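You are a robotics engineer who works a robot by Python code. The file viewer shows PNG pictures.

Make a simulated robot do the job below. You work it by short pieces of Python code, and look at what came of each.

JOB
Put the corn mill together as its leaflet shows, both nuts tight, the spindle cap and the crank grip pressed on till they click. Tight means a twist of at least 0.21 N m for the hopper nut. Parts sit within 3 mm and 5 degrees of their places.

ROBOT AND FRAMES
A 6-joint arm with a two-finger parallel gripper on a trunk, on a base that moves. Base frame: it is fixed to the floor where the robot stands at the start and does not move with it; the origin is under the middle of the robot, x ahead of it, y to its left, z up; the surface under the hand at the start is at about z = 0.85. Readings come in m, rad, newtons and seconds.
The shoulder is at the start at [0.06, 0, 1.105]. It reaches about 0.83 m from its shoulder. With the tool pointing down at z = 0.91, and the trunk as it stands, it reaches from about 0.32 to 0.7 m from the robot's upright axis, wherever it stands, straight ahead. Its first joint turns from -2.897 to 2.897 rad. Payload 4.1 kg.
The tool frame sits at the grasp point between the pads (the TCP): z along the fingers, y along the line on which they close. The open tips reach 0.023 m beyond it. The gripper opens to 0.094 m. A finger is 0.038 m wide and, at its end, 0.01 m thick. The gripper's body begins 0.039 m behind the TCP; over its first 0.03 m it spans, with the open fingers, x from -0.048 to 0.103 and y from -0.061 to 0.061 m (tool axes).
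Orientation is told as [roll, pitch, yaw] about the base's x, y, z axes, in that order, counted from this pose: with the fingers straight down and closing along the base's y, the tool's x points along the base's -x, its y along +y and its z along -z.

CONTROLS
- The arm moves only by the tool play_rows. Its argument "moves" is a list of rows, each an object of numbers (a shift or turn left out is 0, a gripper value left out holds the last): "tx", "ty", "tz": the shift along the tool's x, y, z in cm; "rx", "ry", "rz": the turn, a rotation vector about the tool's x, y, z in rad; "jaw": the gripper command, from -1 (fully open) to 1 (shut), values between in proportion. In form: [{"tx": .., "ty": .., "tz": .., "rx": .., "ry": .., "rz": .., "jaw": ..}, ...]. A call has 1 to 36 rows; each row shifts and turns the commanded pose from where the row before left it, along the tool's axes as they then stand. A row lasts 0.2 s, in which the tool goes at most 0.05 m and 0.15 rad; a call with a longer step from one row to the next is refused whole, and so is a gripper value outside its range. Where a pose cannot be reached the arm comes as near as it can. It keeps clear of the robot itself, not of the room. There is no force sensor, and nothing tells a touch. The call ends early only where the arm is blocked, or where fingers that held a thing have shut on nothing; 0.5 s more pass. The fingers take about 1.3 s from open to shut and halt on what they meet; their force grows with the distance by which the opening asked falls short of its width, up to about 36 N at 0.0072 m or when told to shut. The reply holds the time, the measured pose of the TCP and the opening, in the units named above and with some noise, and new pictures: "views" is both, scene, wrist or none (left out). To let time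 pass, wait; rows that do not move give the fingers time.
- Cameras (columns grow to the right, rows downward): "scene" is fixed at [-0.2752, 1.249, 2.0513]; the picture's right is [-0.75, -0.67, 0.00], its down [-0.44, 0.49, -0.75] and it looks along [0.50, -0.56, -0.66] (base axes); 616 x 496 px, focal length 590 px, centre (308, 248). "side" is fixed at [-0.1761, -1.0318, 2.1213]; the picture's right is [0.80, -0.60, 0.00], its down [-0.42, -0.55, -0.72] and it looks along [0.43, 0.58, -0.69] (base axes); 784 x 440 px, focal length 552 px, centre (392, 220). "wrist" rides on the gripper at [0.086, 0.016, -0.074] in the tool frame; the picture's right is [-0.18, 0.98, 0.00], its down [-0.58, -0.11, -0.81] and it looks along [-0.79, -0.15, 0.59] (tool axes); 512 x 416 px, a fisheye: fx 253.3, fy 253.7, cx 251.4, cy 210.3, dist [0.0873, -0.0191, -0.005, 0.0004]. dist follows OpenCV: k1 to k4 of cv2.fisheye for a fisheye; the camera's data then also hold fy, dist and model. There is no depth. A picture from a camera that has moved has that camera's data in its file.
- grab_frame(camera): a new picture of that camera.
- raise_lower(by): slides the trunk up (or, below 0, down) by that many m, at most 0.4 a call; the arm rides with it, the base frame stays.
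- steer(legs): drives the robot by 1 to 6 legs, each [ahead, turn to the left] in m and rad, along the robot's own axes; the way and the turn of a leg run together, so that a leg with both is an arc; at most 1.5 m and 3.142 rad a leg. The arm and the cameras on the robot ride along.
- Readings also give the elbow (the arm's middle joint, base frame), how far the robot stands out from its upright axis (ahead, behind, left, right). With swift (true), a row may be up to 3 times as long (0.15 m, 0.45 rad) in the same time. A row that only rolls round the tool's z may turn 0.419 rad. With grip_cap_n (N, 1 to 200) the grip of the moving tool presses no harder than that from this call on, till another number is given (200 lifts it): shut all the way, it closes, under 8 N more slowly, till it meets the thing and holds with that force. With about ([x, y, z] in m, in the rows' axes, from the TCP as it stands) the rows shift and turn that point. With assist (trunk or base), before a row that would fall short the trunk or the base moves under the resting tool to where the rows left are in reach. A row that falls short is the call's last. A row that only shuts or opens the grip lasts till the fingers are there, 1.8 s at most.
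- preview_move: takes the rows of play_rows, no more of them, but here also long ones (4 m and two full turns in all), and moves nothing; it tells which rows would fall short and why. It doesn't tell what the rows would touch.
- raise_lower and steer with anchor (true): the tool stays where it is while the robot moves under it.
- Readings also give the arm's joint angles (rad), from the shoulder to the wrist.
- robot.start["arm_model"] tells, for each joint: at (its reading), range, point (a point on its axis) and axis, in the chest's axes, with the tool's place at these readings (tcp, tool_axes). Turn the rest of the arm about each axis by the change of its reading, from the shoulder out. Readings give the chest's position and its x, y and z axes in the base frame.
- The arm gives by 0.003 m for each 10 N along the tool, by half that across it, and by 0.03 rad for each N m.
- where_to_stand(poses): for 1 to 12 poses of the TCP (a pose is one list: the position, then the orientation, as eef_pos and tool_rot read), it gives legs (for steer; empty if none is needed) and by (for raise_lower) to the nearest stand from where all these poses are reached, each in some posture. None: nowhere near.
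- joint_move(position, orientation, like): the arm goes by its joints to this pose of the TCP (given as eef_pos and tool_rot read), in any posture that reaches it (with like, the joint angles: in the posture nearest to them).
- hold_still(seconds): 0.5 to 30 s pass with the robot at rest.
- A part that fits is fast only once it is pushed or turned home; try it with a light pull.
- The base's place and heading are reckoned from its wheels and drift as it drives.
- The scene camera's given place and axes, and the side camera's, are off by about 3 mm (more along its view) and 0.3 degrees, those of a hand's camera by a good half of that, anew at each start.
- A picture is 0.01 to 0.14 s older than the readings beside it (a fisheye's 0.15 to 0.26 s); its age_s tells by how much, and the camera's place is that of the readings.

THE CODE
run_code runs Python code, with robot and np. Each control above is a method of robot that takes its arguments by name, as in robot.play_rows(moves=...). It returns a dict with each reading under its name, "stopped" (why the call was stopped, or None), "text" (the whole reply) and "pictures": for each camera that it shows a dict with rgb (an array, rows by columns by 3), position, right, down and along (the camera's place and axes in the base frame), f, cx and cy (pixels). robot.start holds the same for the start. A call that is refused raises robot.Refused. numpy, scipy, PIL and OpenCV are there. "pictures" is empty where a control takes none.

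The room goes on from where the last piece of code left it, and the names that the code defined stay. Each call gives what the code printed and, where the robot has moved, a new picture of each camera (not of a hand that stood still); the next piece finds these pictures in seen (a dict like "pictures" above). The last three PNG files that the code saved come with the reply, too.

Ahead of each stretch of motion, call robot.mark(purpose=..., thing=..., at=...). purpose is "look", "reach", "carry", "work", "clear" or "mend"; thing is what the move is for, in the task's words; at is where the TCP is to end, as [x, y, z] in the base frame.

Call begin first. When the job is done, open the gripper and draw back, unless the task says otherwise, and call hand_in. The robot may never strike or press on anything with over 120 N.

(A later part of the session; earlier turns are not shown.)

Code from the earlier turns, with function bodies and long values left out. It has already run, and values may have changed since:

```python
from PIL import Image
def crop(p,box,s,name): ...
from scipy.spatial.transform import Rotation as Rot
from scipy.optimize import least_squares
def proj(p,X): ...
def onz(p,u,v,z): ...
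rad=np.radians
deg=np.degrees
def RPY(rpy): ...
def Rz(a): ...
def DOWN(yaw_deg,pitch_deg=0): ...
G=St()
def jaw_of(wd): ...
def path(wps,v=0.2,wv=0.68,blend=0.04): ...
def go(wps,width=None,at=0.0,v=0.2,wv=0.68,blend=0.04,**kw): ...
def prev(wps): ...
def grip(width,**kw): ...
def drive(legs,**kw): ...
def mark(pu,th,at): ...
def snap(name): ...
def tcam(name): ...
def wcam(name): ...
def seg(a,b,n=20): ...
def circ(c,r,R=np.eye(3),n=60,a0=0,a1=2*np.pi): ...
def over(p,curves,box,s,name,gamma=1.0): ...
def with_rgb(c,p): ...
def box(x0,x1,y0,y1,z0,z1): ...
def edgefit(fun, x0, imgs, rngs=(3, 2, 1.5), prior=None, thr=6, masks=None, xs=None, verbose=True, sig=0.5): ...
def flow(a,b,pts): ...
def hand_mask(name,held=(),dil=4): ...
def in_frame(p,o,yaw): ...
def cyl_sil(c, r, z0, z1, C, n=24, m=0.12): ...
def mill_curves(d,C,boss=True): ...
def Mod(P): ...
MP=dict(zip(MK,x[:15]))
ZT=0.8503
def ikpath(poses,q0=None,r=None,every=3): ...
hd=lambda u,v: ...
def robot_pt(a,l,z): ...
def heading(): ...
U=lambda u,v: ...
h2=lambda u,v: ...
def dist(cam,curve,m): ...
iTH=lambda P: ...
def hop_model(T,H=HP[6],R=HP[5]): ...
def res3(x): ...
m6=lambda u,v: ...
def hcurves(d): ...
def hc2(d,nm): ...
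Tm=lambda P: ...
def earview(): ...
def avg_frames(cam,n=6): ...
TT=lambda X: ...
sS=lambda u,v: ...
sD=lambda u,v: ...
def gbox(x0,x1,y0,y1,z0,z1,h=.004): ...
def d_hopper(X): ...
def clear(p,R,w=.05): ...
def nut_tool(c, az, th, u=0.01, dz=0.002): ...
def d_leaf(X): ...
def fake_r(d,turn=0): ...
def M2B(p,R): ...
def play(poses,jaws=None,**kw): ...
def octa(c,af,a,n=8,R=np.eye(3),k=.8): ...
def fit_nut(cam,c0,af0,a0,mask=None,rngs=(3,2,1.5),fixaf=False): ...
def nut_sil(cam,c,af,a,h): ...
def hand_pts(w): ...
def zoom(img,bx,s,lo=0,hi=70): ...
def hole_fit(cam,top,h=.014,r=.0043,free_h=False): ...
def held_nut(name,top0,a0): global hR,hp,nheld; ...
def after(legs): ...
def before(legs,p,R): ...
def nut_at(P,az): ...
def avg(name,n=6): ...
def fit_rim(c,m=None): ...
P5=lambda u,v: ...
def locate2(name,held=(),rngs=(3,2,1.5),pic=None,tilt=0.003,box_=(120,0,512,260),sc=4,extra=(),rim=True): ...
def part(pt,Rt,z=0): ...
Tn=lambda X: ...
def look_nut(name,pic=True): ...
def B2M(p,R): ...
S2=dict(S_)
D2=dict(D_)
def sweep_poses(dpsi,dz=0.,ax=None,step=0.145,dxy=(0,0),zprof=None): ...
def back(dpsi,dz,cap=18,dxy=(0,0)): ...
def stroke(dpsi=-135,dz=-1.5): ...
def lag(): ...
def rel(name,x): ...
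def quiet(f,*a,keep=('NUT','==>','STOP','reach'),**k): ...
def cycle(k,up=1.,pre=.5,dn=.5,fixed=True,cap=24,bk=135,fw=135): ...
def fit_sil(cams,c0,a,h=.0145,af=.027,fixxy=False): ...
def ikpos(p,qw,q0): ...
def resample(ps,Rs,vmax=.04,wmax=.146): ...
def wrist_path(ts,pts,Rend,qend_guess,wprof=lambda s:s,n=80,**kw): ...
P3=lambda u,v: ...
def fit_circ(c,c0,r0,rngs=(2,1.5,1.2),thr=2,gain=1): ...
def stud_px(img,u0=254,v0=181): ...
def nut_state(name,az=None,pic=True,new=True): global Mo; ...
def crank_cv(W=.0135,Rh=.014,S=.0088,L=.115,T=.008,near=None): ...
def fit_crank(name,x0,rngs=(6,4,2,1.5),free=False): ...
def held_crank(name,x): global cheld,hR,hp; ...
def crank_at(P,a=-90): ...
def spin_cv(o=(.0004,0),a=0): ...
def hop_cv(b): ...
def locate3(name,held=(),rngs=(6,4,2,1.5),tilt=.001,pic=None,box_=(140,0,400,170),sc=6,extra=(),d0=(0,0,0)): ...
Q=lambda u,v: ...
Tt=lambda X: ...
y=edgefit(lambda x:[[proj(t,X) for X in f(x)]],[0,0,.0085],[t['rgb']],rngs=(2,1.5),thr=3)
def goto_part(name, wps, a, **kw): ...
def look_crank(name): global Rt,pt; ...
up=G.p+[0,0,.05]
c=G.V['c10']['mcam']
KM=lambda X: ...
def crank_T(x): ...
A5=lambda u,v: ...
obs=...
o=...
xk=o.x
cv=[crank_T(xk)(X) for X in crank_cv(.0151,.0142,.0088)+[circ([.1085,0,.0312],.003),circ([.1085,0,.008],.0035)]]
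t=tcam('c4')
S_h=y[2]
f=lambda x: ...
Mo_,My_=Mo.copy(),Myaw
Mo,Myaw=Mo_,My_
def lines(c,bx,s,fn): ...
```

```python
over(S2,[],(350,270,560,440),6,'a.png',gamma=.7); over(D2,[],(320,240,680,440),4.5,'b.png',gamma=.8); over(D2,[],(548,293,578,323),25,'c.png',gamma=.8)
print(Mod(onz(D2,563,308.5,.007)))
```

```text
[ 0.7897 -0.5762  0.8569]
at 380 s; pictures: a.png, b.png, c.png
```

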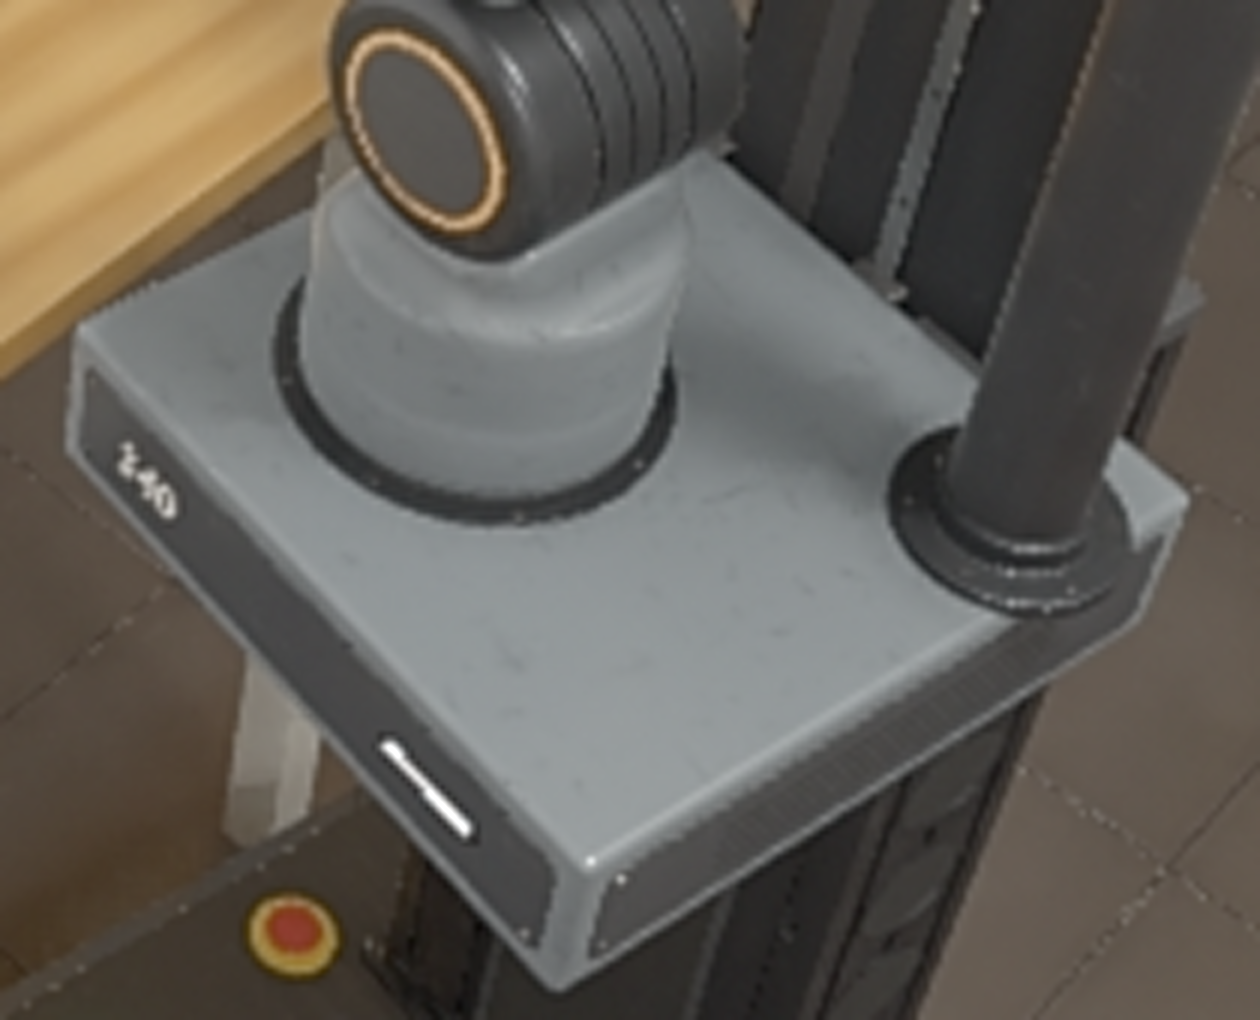

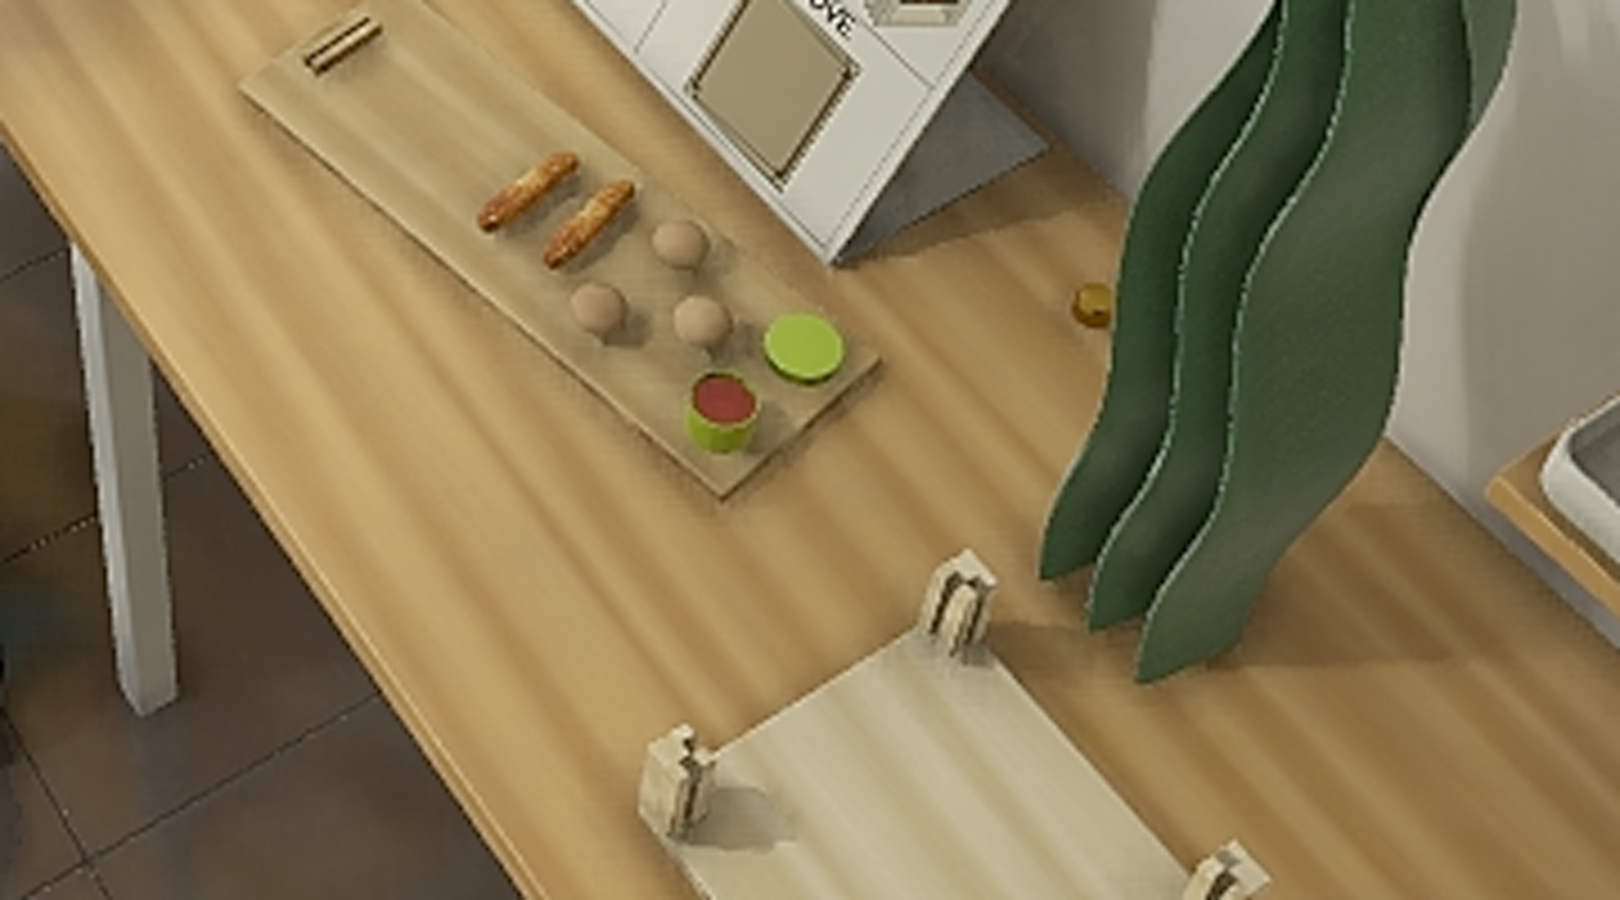

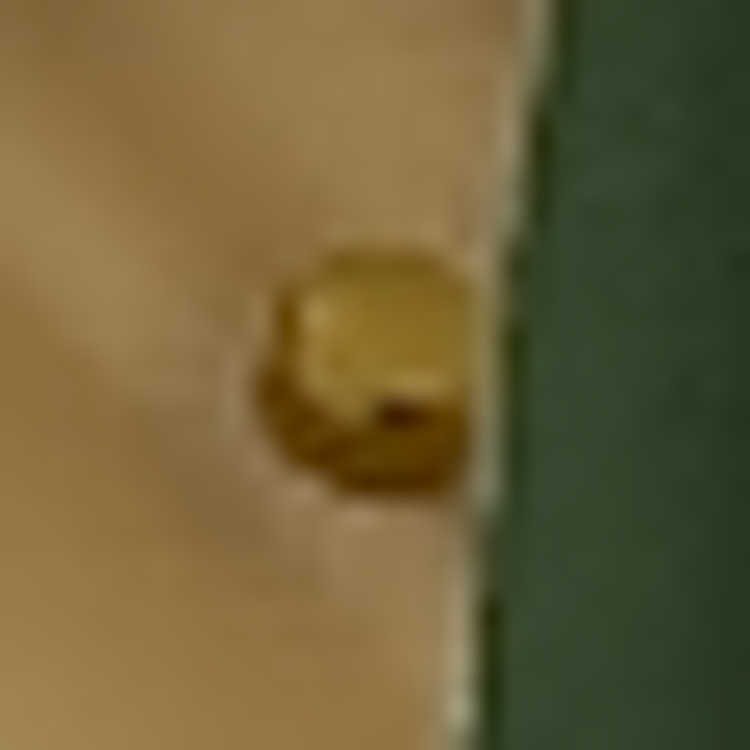

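```python
B=lambda u,v,z=0:Mod(onz(D2,320+u/4.5,240+v/4.5,z)).round(3)
print('leg',B(122,690,-.85),B(142,717,-.85),B(178,697,-.85))
print('edge',B(8,122),B(545,895),'back edge',B(1130,205),B(1590,615))
print('caddy',B(642,815),B(676,845),B(920,635),'leaflet',B(832,266),B(1050,148))
print('drape',B(1042,580),B(1090,632),B(1138,682),B(1240,648))
CAP=Mod(onz(D2,548+395/25,293+335/25,.016)); print('cap',CAP)
bx_,by_,bh_=G.r['robot x, y, heading']
def RB_(u,v,z): return (Rz(-bh_)@(Mod(onz(S2,350+u/6,270+v/6,z-.85))-[bx_,by_,0])).round(3)
for z in (.95,.97,.99,1.01): print(z,RB_(80,325,z),RB_(590,865,z),RB_(1188,500,z),'ring',RB_(475,372,z))
for z in (.88,.9,.92,.94): print(z,RB_(68,450,z),RB_(555,992,z),RB_(1138,622,z))
```

```text
leg [ 0.38   0.003 -0.   ] [ 0.38  -0.031 -0.   ] [ 0.417 -0.034 -0.   ]
edge [ 0.331 -0.025  0.85 ] [ 0.271 -0.653  0.85 ] back edge [ 0.88  -0.532  0.85 ] [ 0.85  -0.887  0.85 ]
caddy [ 0.341 -0.651  0.85 ] [ 0.344 -0.675  0.85 ] [ 0.538 -0.667  0.85 ] leaflet [ 0.688 -0.45   0.85 ] [ 0.876 -0.467  0.85 ]
drape [ 0.62  -0.685  0.85 ] [ 0.616 -0.723  0.85 ] [ 0.613 -0.76   0.85 ] [ 0.676 -0.781  0.85 ]
cap [ 0.7904 -0.5761  0.8659]
0.95 [ 0.154 -0.124  0.95 ] [0.155 0.186 0.95 ] [-0.161  0.19   0.95 ] ring [ 0.032 -0.015  0.95 ]
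0.97 [ 0.165 -0.111  0.97 ] [0.167 0.194 0.97 ] [-0.144  0.198  0.97 ] ring [ 0.046 -0.003  0.97 ]
0.99 [ 0.177 -0.097  0.99 ] [0.179 0.203 0.99 ] [-0.126  0.206  0.99 ] ring [0.06  0.009 0.99 ]
1.01 [ 0.189 -0.083  1.01 ] [0.191 0.211 1.01 ] [-0.109  0.215  1.01 ] ring [0.074 0.021 1.01 ]
0.88 [ 0.16  -0.118  0.88 ] [0.163 0.191 0.88 ] [-0.154  0.193  0.88 ]
0.9 [ 0.171 -0.105  0.9  ] [0.174 0.199 0.9  ] [-0.138  0.201  0.9  ]
0.92 [ 0.182 -0.092  0.92 ] [0.185 0.206 0.92 ] [-0.122  0.208  0.92 ]
0.94 [ 0.193 -0.079  0.94 ] [0.196 0.214 0.94 ] [-0.105  0.216  0.94 ]
at 380 s; pictures: none, as the robot has not moved
```

```python
mark('reach','spindle cap',[CAP[0],CAP[1],ZT+.025])
drive([[-.25,0],[-.25,.33],[-.47,0]])
print(after([[.15,-1.1]]))
```

```text
t 385.9 pos [ 0.5433 -0.5314  1.1006] rpy [ -0.29   0.06 -76.49] w 0.0452 | err mm [0. 0. 0.] deg [0. 0. 0.] | fk-meas [ 0.3  0.3 -1.5]
   q [86.7 28.9  0.  90.7 -0.1 60.6 82.6] base [0.0591, -0.6456, 1.623] trunk [-0.585, 0.005]  
(array([ 0.1272, -0.5203,  0.    ]), 0.5229999999999999)
at 386 s; pictures: scene, wrist, side
```

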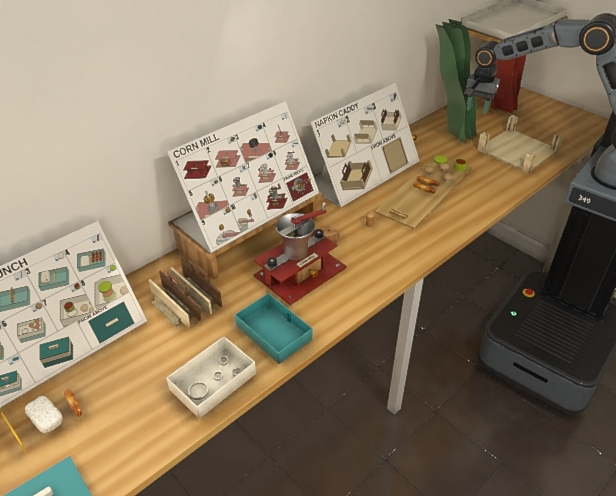

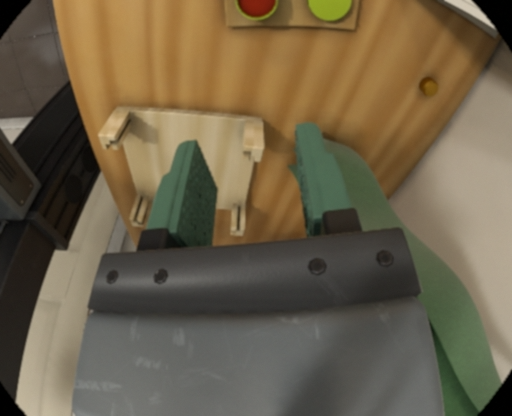

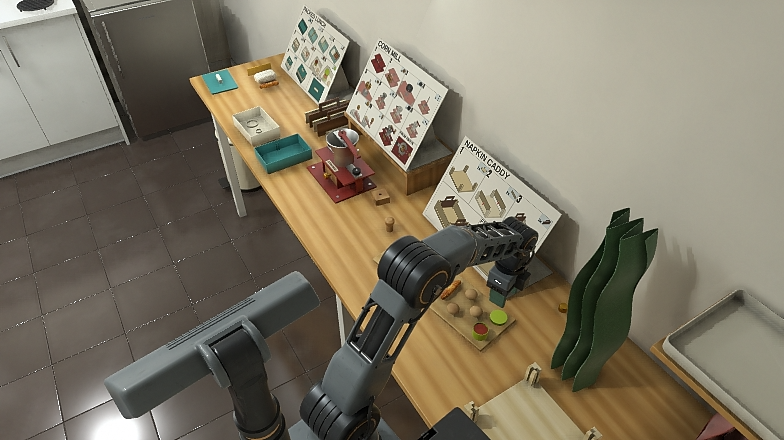

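```python
snap('k1'); c=wcam('k1'); CAP=onz(c,429.5,86.5,ZT+.008); print('cap',CAP,'post',onz(c,118,108,ZT+.005),'wall',onz(c,497,47,ZT),onz(c,392,195,ZT))
drive([[.15,-1.1]],anchor=True); print(G.r['text'])
pK=np.array([CAP[0],CAP[1],ZT+.0255]); RK=DOWN(-22)
wps=[(np.array([.72,CAP[1]+.008,1.0]),DOWN(-32)),(pK+[-.004,0,.045],RK,.12)]
prev(wps+[(pK,RK)]); ikpath(path(wps+[(pK,RK)]))
```

```text
k1 cam in tool [ 0.087   0.0157 -0.0717] [-38.98 -46.73  92.29]
cap [ 0.7991 -0.5621  0.8583] post [ 0.3484 -0.6336  0.8553] wall [ 0.8954 -0.4672  0.8503] [ 0.8592 -0.8141  0.8503]
t 395.4 pos [ 0.5406 -0.534   1.0993] rpy [ -0.23  -0.11 -76.83] w 0.0452 | err mm [0. 0. 0.] deg [0. 0. 0.] | fk-meas [-0.9 -0.2 -1.5]
   q [ 36.3   8.8   0.  119.9  -0.2  51.5  69.9] base [0.1226, -0.5156, 0.513] trunk [-0.585, 0.005]  
time_s: 395.4
eef_pos: [0.5406, -0.534, 1.0993]
tool_rot: [-0.004, -0.002, -1.341]
grip_width: 0.0452
joint angles: [0.634, 0.154, 0.0, 2.093, -0.003, 0.899, 1.22]
elbow: [0.2561, -0.5011, 1.4567]
trunk travel left (down, up): [-0.585, 0.005]
robot x, y, heading: [0.1226, -0.5156, 0.513]
stands out: [0.421, 0.255, 0.276, 0.273]
chest position: [0.1219, -0.5177, 1.1544]
chest axes: [[0.8725, 0.4887, 0.0], [-0.4887, 0.8725, 0.0], [0.0, 0.0, 1.0]]
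every row is in reach
0 [ 0.548 -0.535  1.095] [ 36.  10.   0. 118.  -0.  51.  68.] 0.0
3 [ 0.629 -0.544  1.05 ] [ 36.  27.   0. 102.  -0.  50.  48.] 0.0
6 [ 0.715 -0.554  1.001] [36. 46.  0. 80. -0. 54. 27.] 0.0
9 [ 0.767 -0.559  0.951] [36. 61.  0. 60. -0. 58. 19.] 0.0
12 [ 0.798 -0.562  0.885] [36. 78.  0. 40. -0. 63. 15.] 0.0
13 [ 0.799 -0.562  0.876] [36. 79.  0. 38. -0. 63. 15.] 0.0
at 395 s; pictures: scene, wrist, side
```

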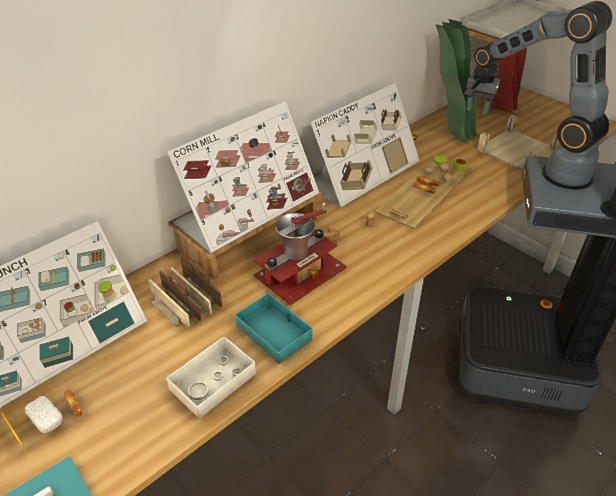

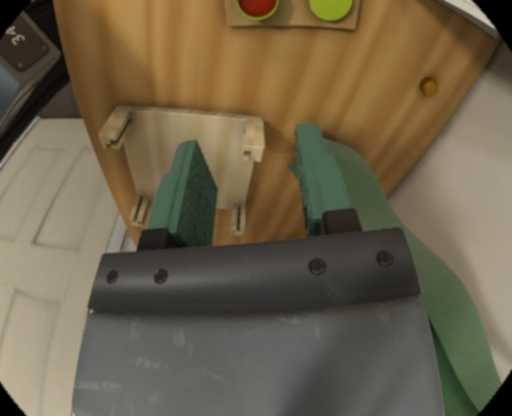

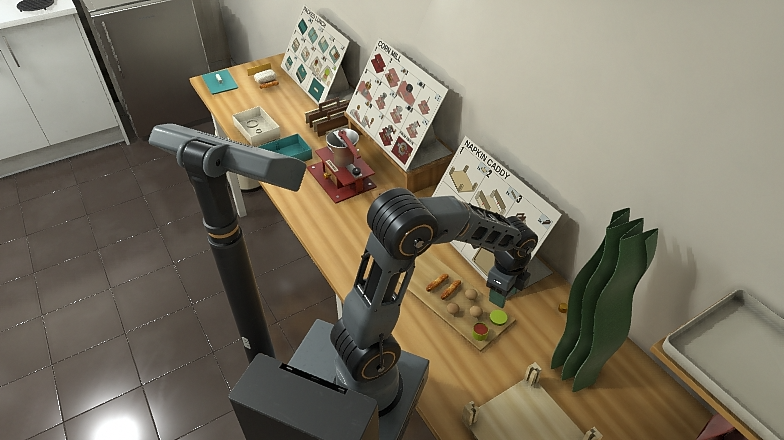

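```python
snap('k2'); c=wcam('k2'); CAP=onz(c,429.5,86.5,ZT+.008); print(CAP)
pK=np.array([CAP[0],CAP[1],ZT+.0255])
go([(np.array([.72,CAP[1]+.008,1.0]),DOWN(-32)),(pK+[-.002,0,.035],RK,.12)])
snap('k3'); avg('k3',4); c=wcam('k3')
over(c,[circ([*CAP[:2],ZT],.011),circ([*CAP[:2],ZT+.016],.011)],(200,80,300,180),10,'a.png',gamma=.7)
```

```text
k2 cam in tool [ 0.0884  0.0165 -0.0742] [-38.86 -46.69  92.4 ]
[ 0.796  -0.5666  0.8583]
t 398.4 pos [ 0.7945 -0.5654  0.9111] rpy [  0.     0.06 -22.12] w 0.0452 | err mm [0.5 1.2 0.3] deg [ 0.02  0.05 -0.12] | fk-meas [-1.  -0.  -0.2]
   q [36.4 72.9  0.  44.7  0.  62.5 15. ] base [0.1226, -0.5156, 0.513] trunk [-0.585, 0.005]  
k3 cam in tool [ 0.0876  0.0153 -0.0734] [-38.86 -46.77  92.23]
at 398 s; pictures: scene, wrist, side, a.png
```

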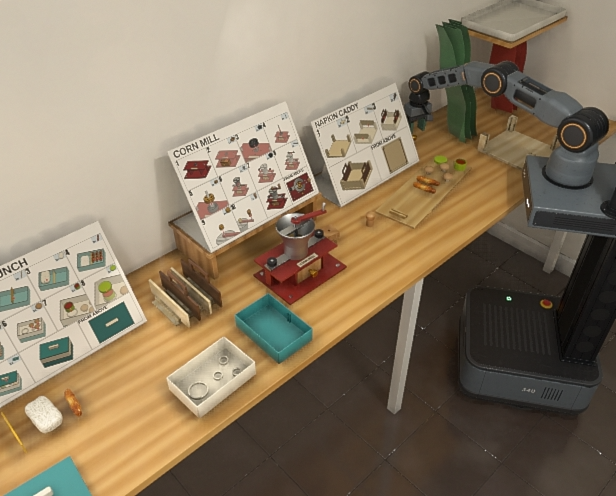

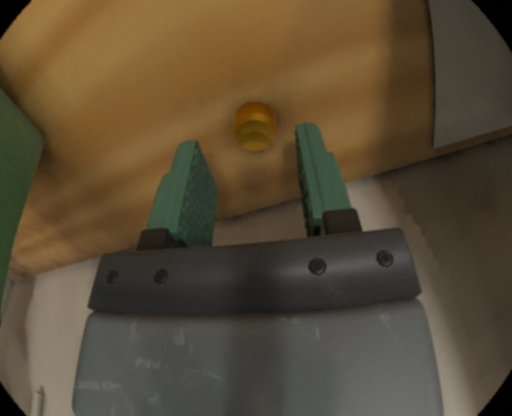

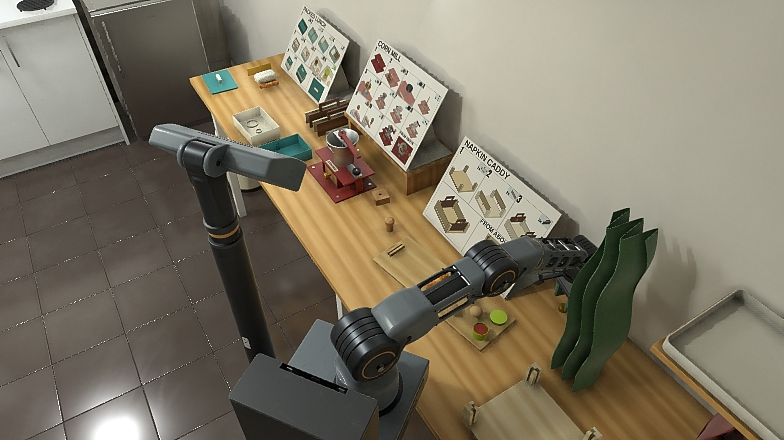

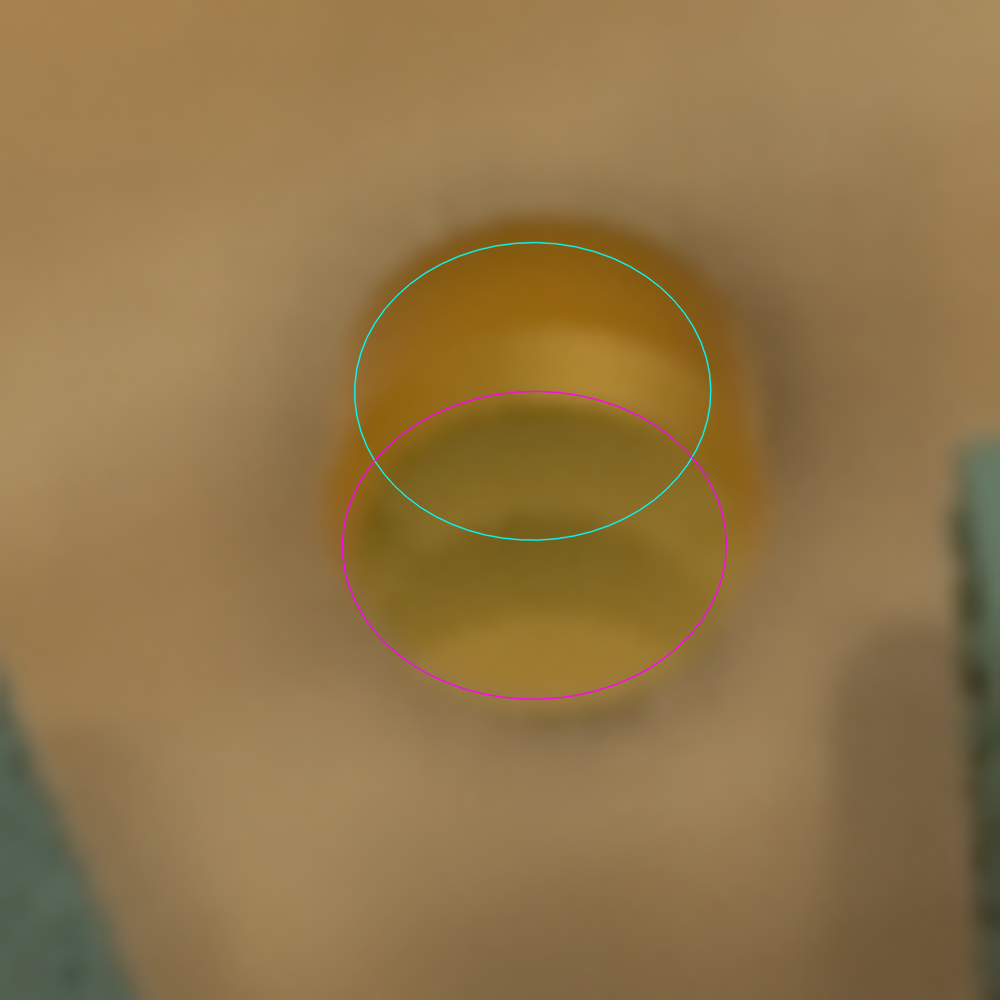

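```python
def brass(img):
    a=img.astype(np.float32)+3; g=np.clip(255*(1-a[...,2]/a[...,1]),0,255); return np.dstack([g,g,g])
def fit_cap(c,x0,z0,r=None,m=None,rngs=(4,2,1.5),img=None,h=.012):
    f=lambda x:[X for i,X in enumerate(cyl_sil(x[:2],x[2] if r is None else r,z0,z0+h,c['position'],n=30)) if i!=1]
    x=edgefit(lambda x:[[proj(c,X) for X in f(x)]],x0,[brass(c['rgb']) if img is None else img],rngs=rngs,masks=[m],thr=6); print('cap',(x*1e3).round(2),(G.sd*1e3).round(2)); return x,f(x)
x,cv=fit_cap(c,[*CAP[:2],.0125],ZT); CAP[:2]=x[:2]
over(with_rgb(c,{'rgb':brass(c['rgb'])}),cv,(215,90,295,170),10,'b.png')
pK=np.array([CAP[0],CAP[1],ZT+.0255])
go([(pK,RK,.05)],blend=.02)
snap('k4'); avg('k4',4); c=wcam('k4'); x,cv=fit_cap(c,x,ZT,m=hand_mask('k4',dil=2))
over(c,cv,(190,110,320,220),8,'a.png',gamma=.7)
```

```text
n [42] rms 0.24
cap [ 795.99 -565.62   12.1 ] [0.08 0.06 0.06]
t 399.8 pos [ 0.7966 -0.5654  0.8746] rpy [  0.     0.06 -22.12] w 0.0452 | err mm [ 0.6  0.2 -1.2] deg [ 0.02  0.05 -0.12] | fk-meas [-1.5 -0.3 -0.9]
   q [36.4 78.7  0.  39.8  0.  61.7 15. ] base [0.1226, -0.5156, 0.513] trunk [-0.585, 0.005]  
k4 cam in tool [ 0.088   0.0166 -0.0732] [-38.8  -46.71  92.29]
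n [42] rms 0.24
cap [ 795.07 -564.97   11.91] [0.07 0.05 0.05]
at 400 s; pictures: scene, wrist, side, b.png, a.png
```

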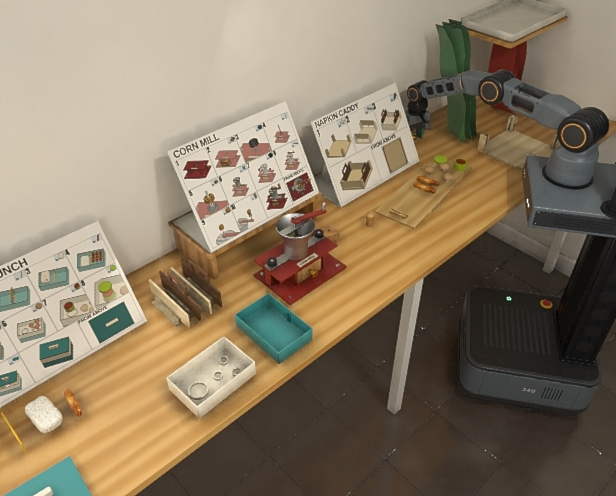

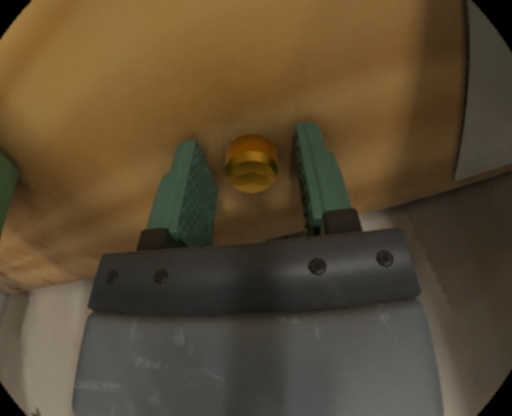

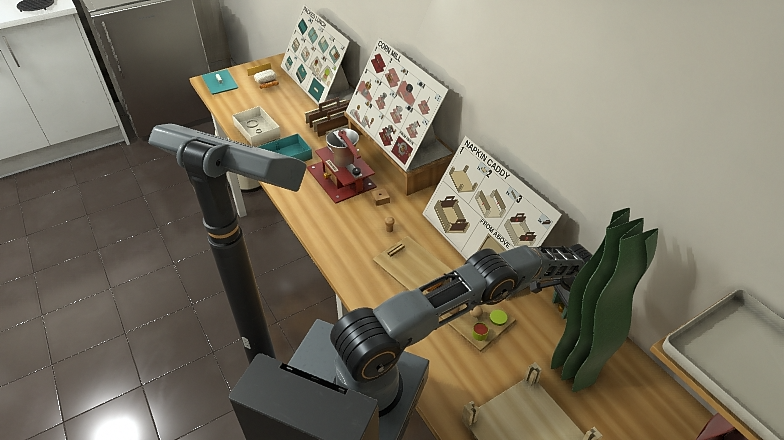

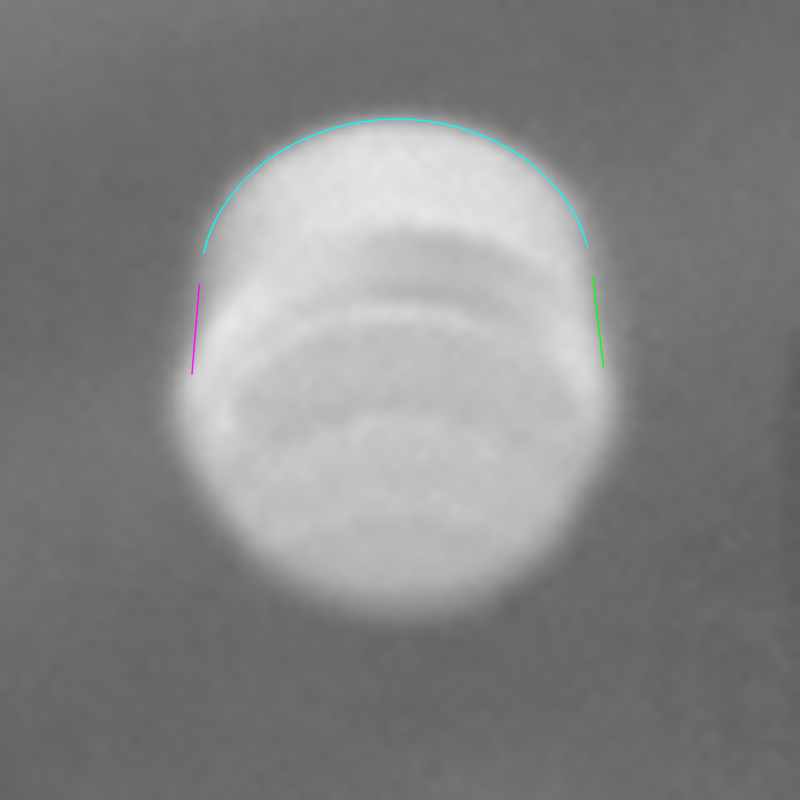

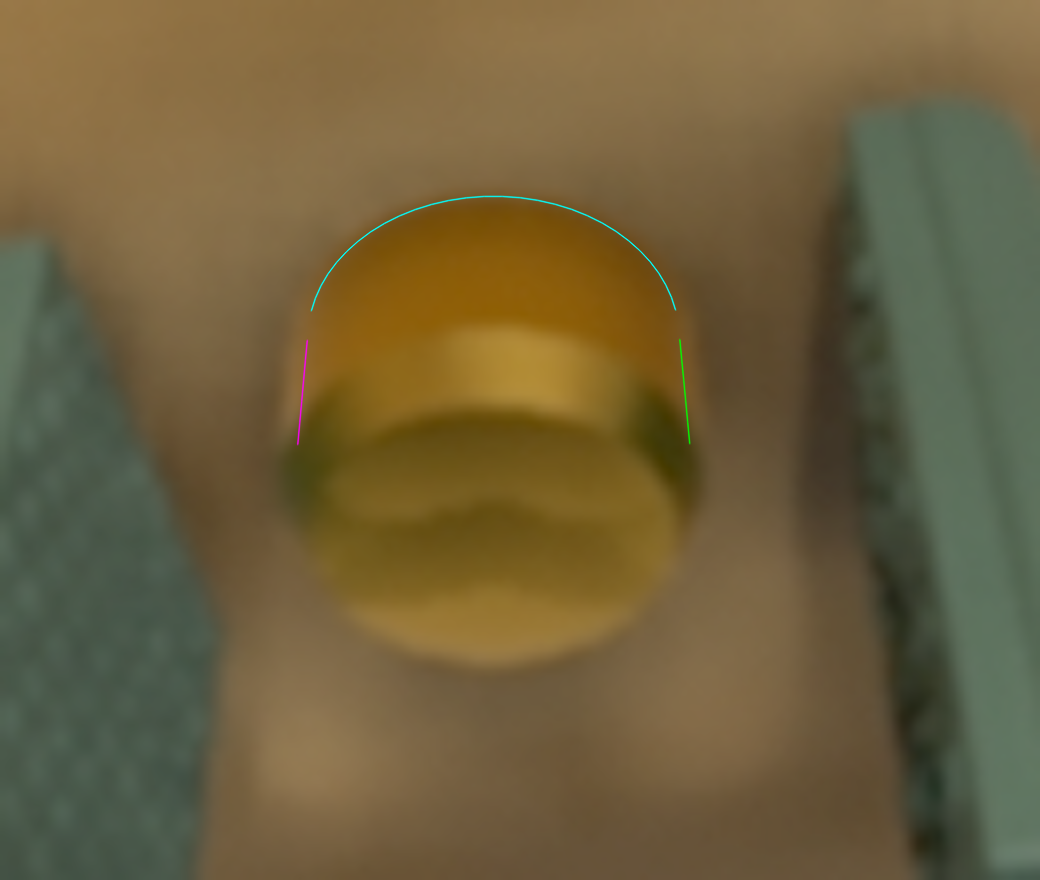

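```python
grip(0.0); snap('k5'); avg('k5',6)
Image.fromarray(np.hstack([zoom(G.V[k]['rgb'],(210,120,295,205),9,0,170) for k in ('k4','k5')])).save('a.png')
c=wcam('k4'); a=np.arctan2(*(c['position']-CAP)[1::-1])
def cap_cv(s,a):
    R1,h1,R2,h2=s
    return [circ([0,0,0],R1,a0=a-1.25,a1=a+1.25,n=26),circ([0,0,h1],R1,a0=a-.6,a1=a+.6,n=14),circ([0,0,h2],R2,a0=a-.8,a1=a+.8,n=16),circ([0,0,h2],R2,a0=a+np.pi-1.2,a1=a+np.pi+1.2,n=22)]+[seg([R1*np.cos(a+k*1.43),R1*np.sin(a+k*1.43),.002],[R1*np.cos(a+k*1.43),R1*np.sin(a+k*1.43),h1],8) for k in (1,-1)]
c3=wcam('k3')
f=lambda x,j:[X+[x[4+2*j],x[5+2*j],ZT] for X in cap_cv(x[:4],a)]
xs=edgefit(lambda x:[[proj(cc,X) for X in f(x,j)] for j,cc in enumerate((c3,c))],[.0128,.0125,.011,.0175,.7962,-.5657,.7957,-.5652],[c3['rgb'],c['rgb']],rngs=(2,1.5,1.2),thr=2); print((xs*1e3).round(2),(G.sd*1e3).round(2))
over(c,f(xs,1),(210,120,295,205),11,'b.png',gamma=.7)
```

```text
t 400.8 pos [ 0.796  -0.5667  0.8752] rpy [  0.     0.06 -22.12] w 0.025 | err mm [ 0.  -1.1 -0.6] deg [ 0.02  0.05 -0.12] | fk-meas [-1.4  1.7 -0.8]
   q [36.3 78.4  0.  40.4  0.  61.4 15.1] base [0.1226, -0.5156, 0.513] trunk [-0.585, 0.005]  
k5 cam in tool [ 0.0883  0.0192 -0.0747] [-38.81 -46.74  92.36]
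n [87, 91] rms 0.2
[  12.83   12.52   10.89   16.76  796.37 -565.87  795.68 -565.41] [0.03 0.05 0.02 0.05 0.04 0.03 0.05 0.03]
at 401 s; pictures: scene, wrist, side, a.png, b.png
```

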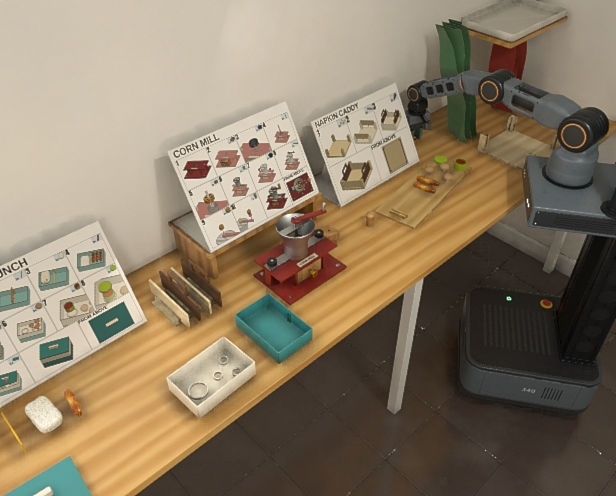

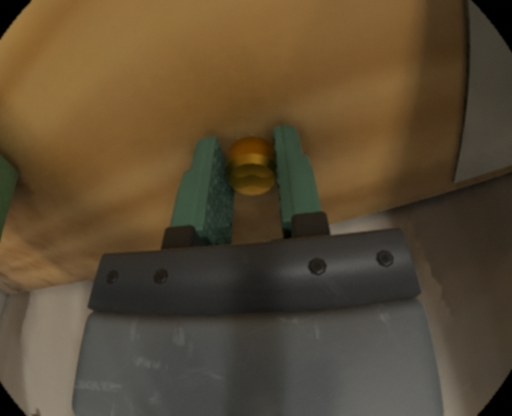

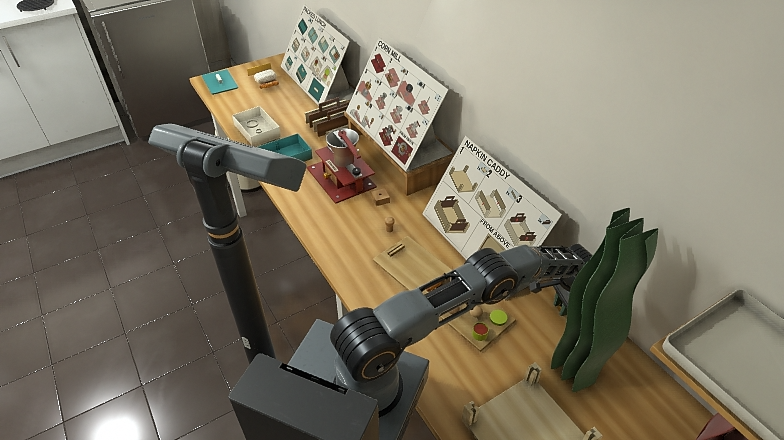

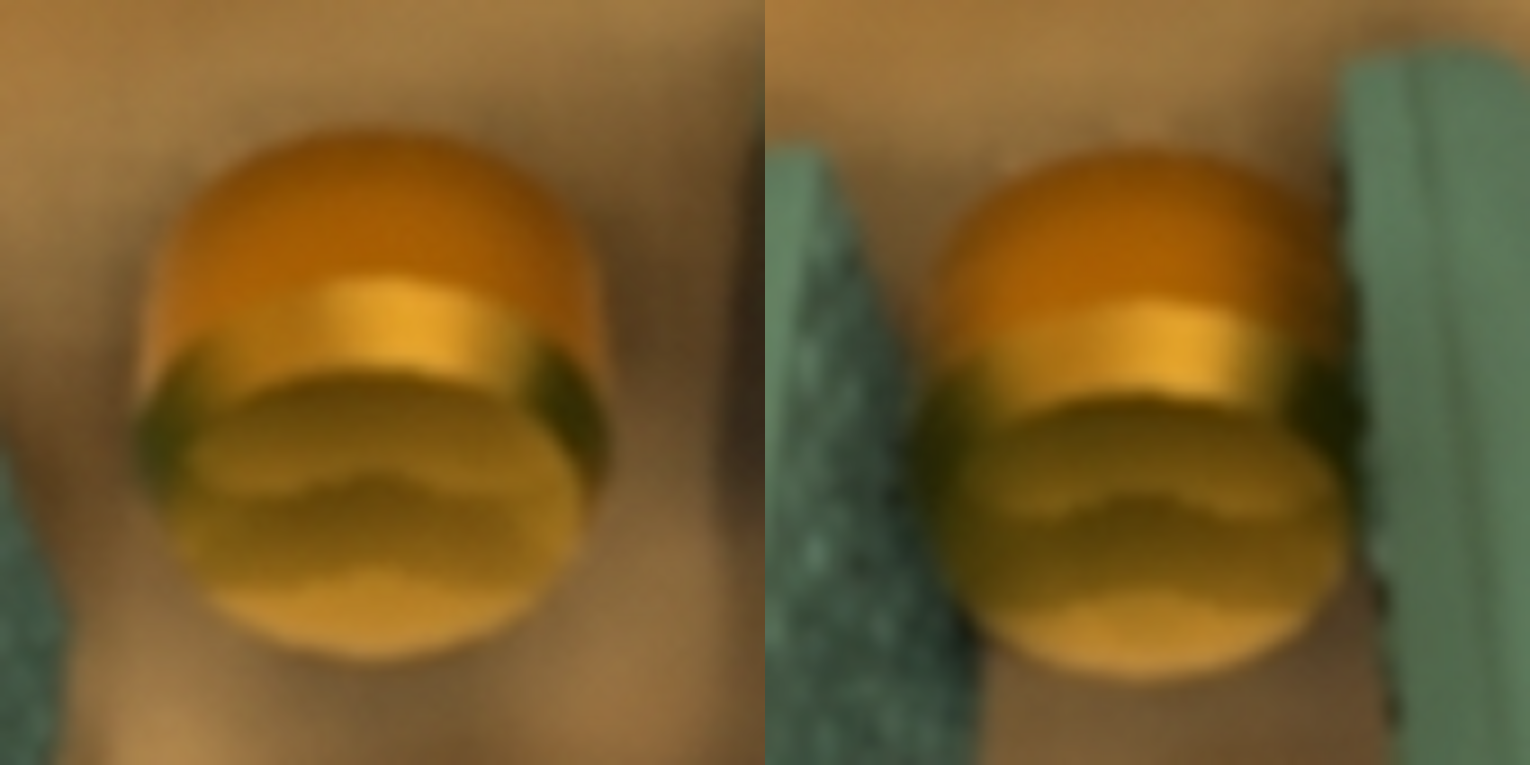

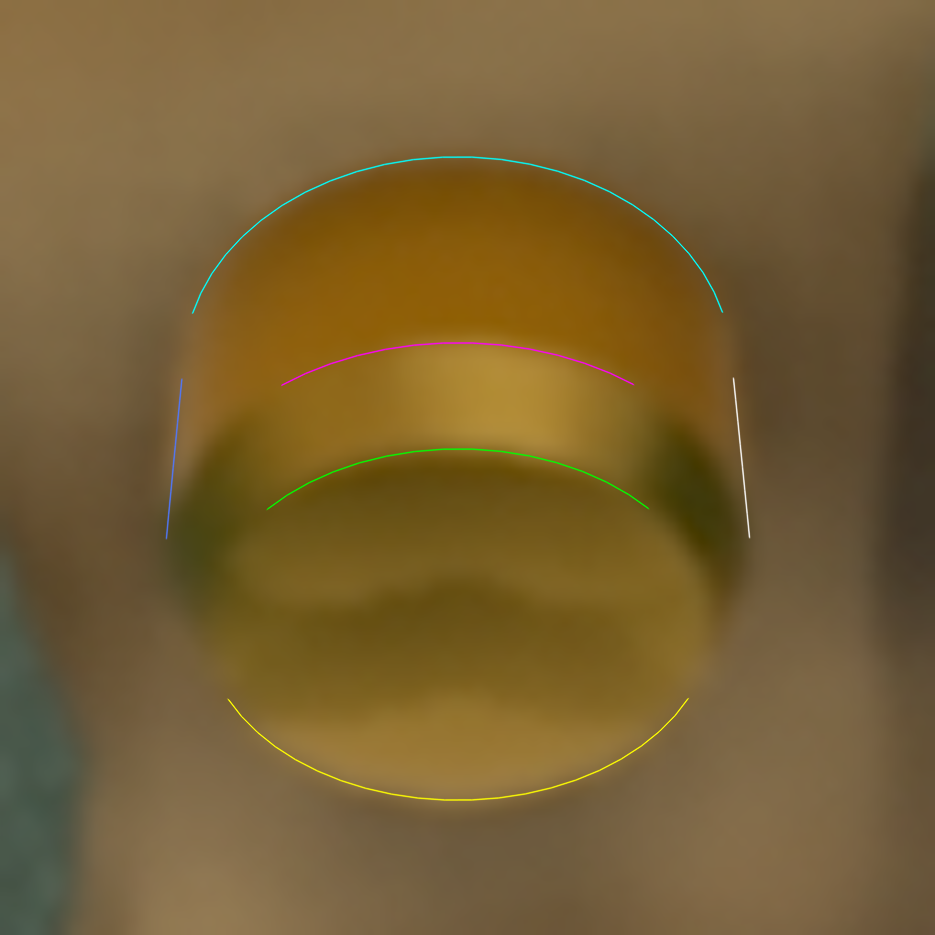

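```python
KS=xs[:4].copy(); out={}
for k in ('k4','k5'):
    cc=wcam(k); m=hand_mask('k5',dil=0)
    f=lambda x:[X+x[:3] for X in cap_cv(KS,a)[:4]]
    mk=np.ones((416,512),bool); mk[:,:232]=False; mk[:,272:]=False
    x=edgefit(lambda x:[[proj(cc,X) for X in f(x)]],[xs[6],xs[7],ZT+(k=='k5')*.0018],[cc['rgb']],rngs=(2,1.5,1.2),thr=2,masks=[mk]); out[k]=x; print(k,(x*1e3).round(2),(G.sd*1e3).round(2))
print('shift in tool',G.R.T@(out['k5']-out['k4'])*1e3)
print(flow(G.V['k4'],G.V['k5'],np.array([[457,178],[466,60],[18,170],[30,290]],float)))
```

```text
n [65] rms 0.13
k4 [ 795.56 -565.35  850.44] [0.06 0.04 0.08]
n [66] rms 0.14
k5 [ 796.09 -565.48  851.54] [0.06 0.04 0.08]
shift in tool [-0.541   0.0794 -1.1048]
Traceback (most recent call last):
  File "code154", line 8, in <module>
    print(flow(G.V['k4'],G.V['k5'],np.array([[457,178],[466,60],[18,170],[30,290]],float)))
          ~~~~^^^^^^^^^^^^^^^^^^^^^^^^^^^^^^^^^^^^^^^^^^^^^^^^^^^^^^^^^^^^^^^^^^^^^^^^^^^^
  File "code27", line 5, in flow
    A=cv2.cvtColor(np.uint8(G.V[a]['rgb']),cv2.COLOR_RGB2GRAY); B=cv2.cvtColor(np.uint8(G.V[b]['rgb']),cv2.COLOR_RGB2GRAY)
                            ~~~^^^
TypeError: unhashable type: 'dict'
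at 401 s; pictures: none, as the robot has not moved
```

```python
Rr=RPY(G.r['tool_rot']); hp=Rr.T@(np.array([.79583,-.56542,.8518])-G.p); hR=Rr.T@Rz(rad(-22)); print(hp*1e3)
kheld=[hp+np.vstack([circ([0,0,0],.0135),circ([0,0,.018],.0135)])@hR.T]
mark('carry','spindle cap',Mod(np.array([0,0,.211])))
wps=[(G.p+[-.012,0,.06],None,.12),(np.array([.645,-.583,1.115]),DOWN(-72))]
prev(wps); go(wps)
drive([[-.15,1.1],[.47,0],[.25,-.33]])
snap('k6'); avg('k6',4); c=in_frame(wcam('k6'),Mo,Myaw)
over(c,mill_curves(MP,c['position'],False)[:11]+[circ([0,0,.168],.056)],(0,0,512,300),3,'a.png')
```

```text
[ 0.1993  0.1217 24.0002]
every row is in reach
t 403.5 pos [ 0.6439 -0.584   1.1146] rpy [  0.29  -0.23 -72.08] w 0.025 | err mm [-1.1 -1.  -0.4] deg [-0.13 -0.34 -0.08] | fk-meas [-0.1  0.5 -1.1]
   q [40.7 25.3  0.  93.5 -0.1 61.  60.7] base [0.1226, -0.5156, 0.513] trunk [-0.585, 0.005]  
t 410.5 pos [0.4709 0.3894 1.1146] rpy [  0.17   0.23 -27.22] w 0.025 | err mm [0. 0. 0.] deg [0. 0. 0.] | fk-meas [-0.7  0.2  0.1]
   q [40.7 25.5  0.  93.3  0.1 61.3 60.6] base [0.056, 0.0676, 1.293] trunk [-0.585, 0.005]  
k6 cam in tool [ 0.0879  0.0175 -0.0735] [-38.93 -47.01  92.2 ]
at 411 s; pictures: scene, wrist, side, a.png
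```

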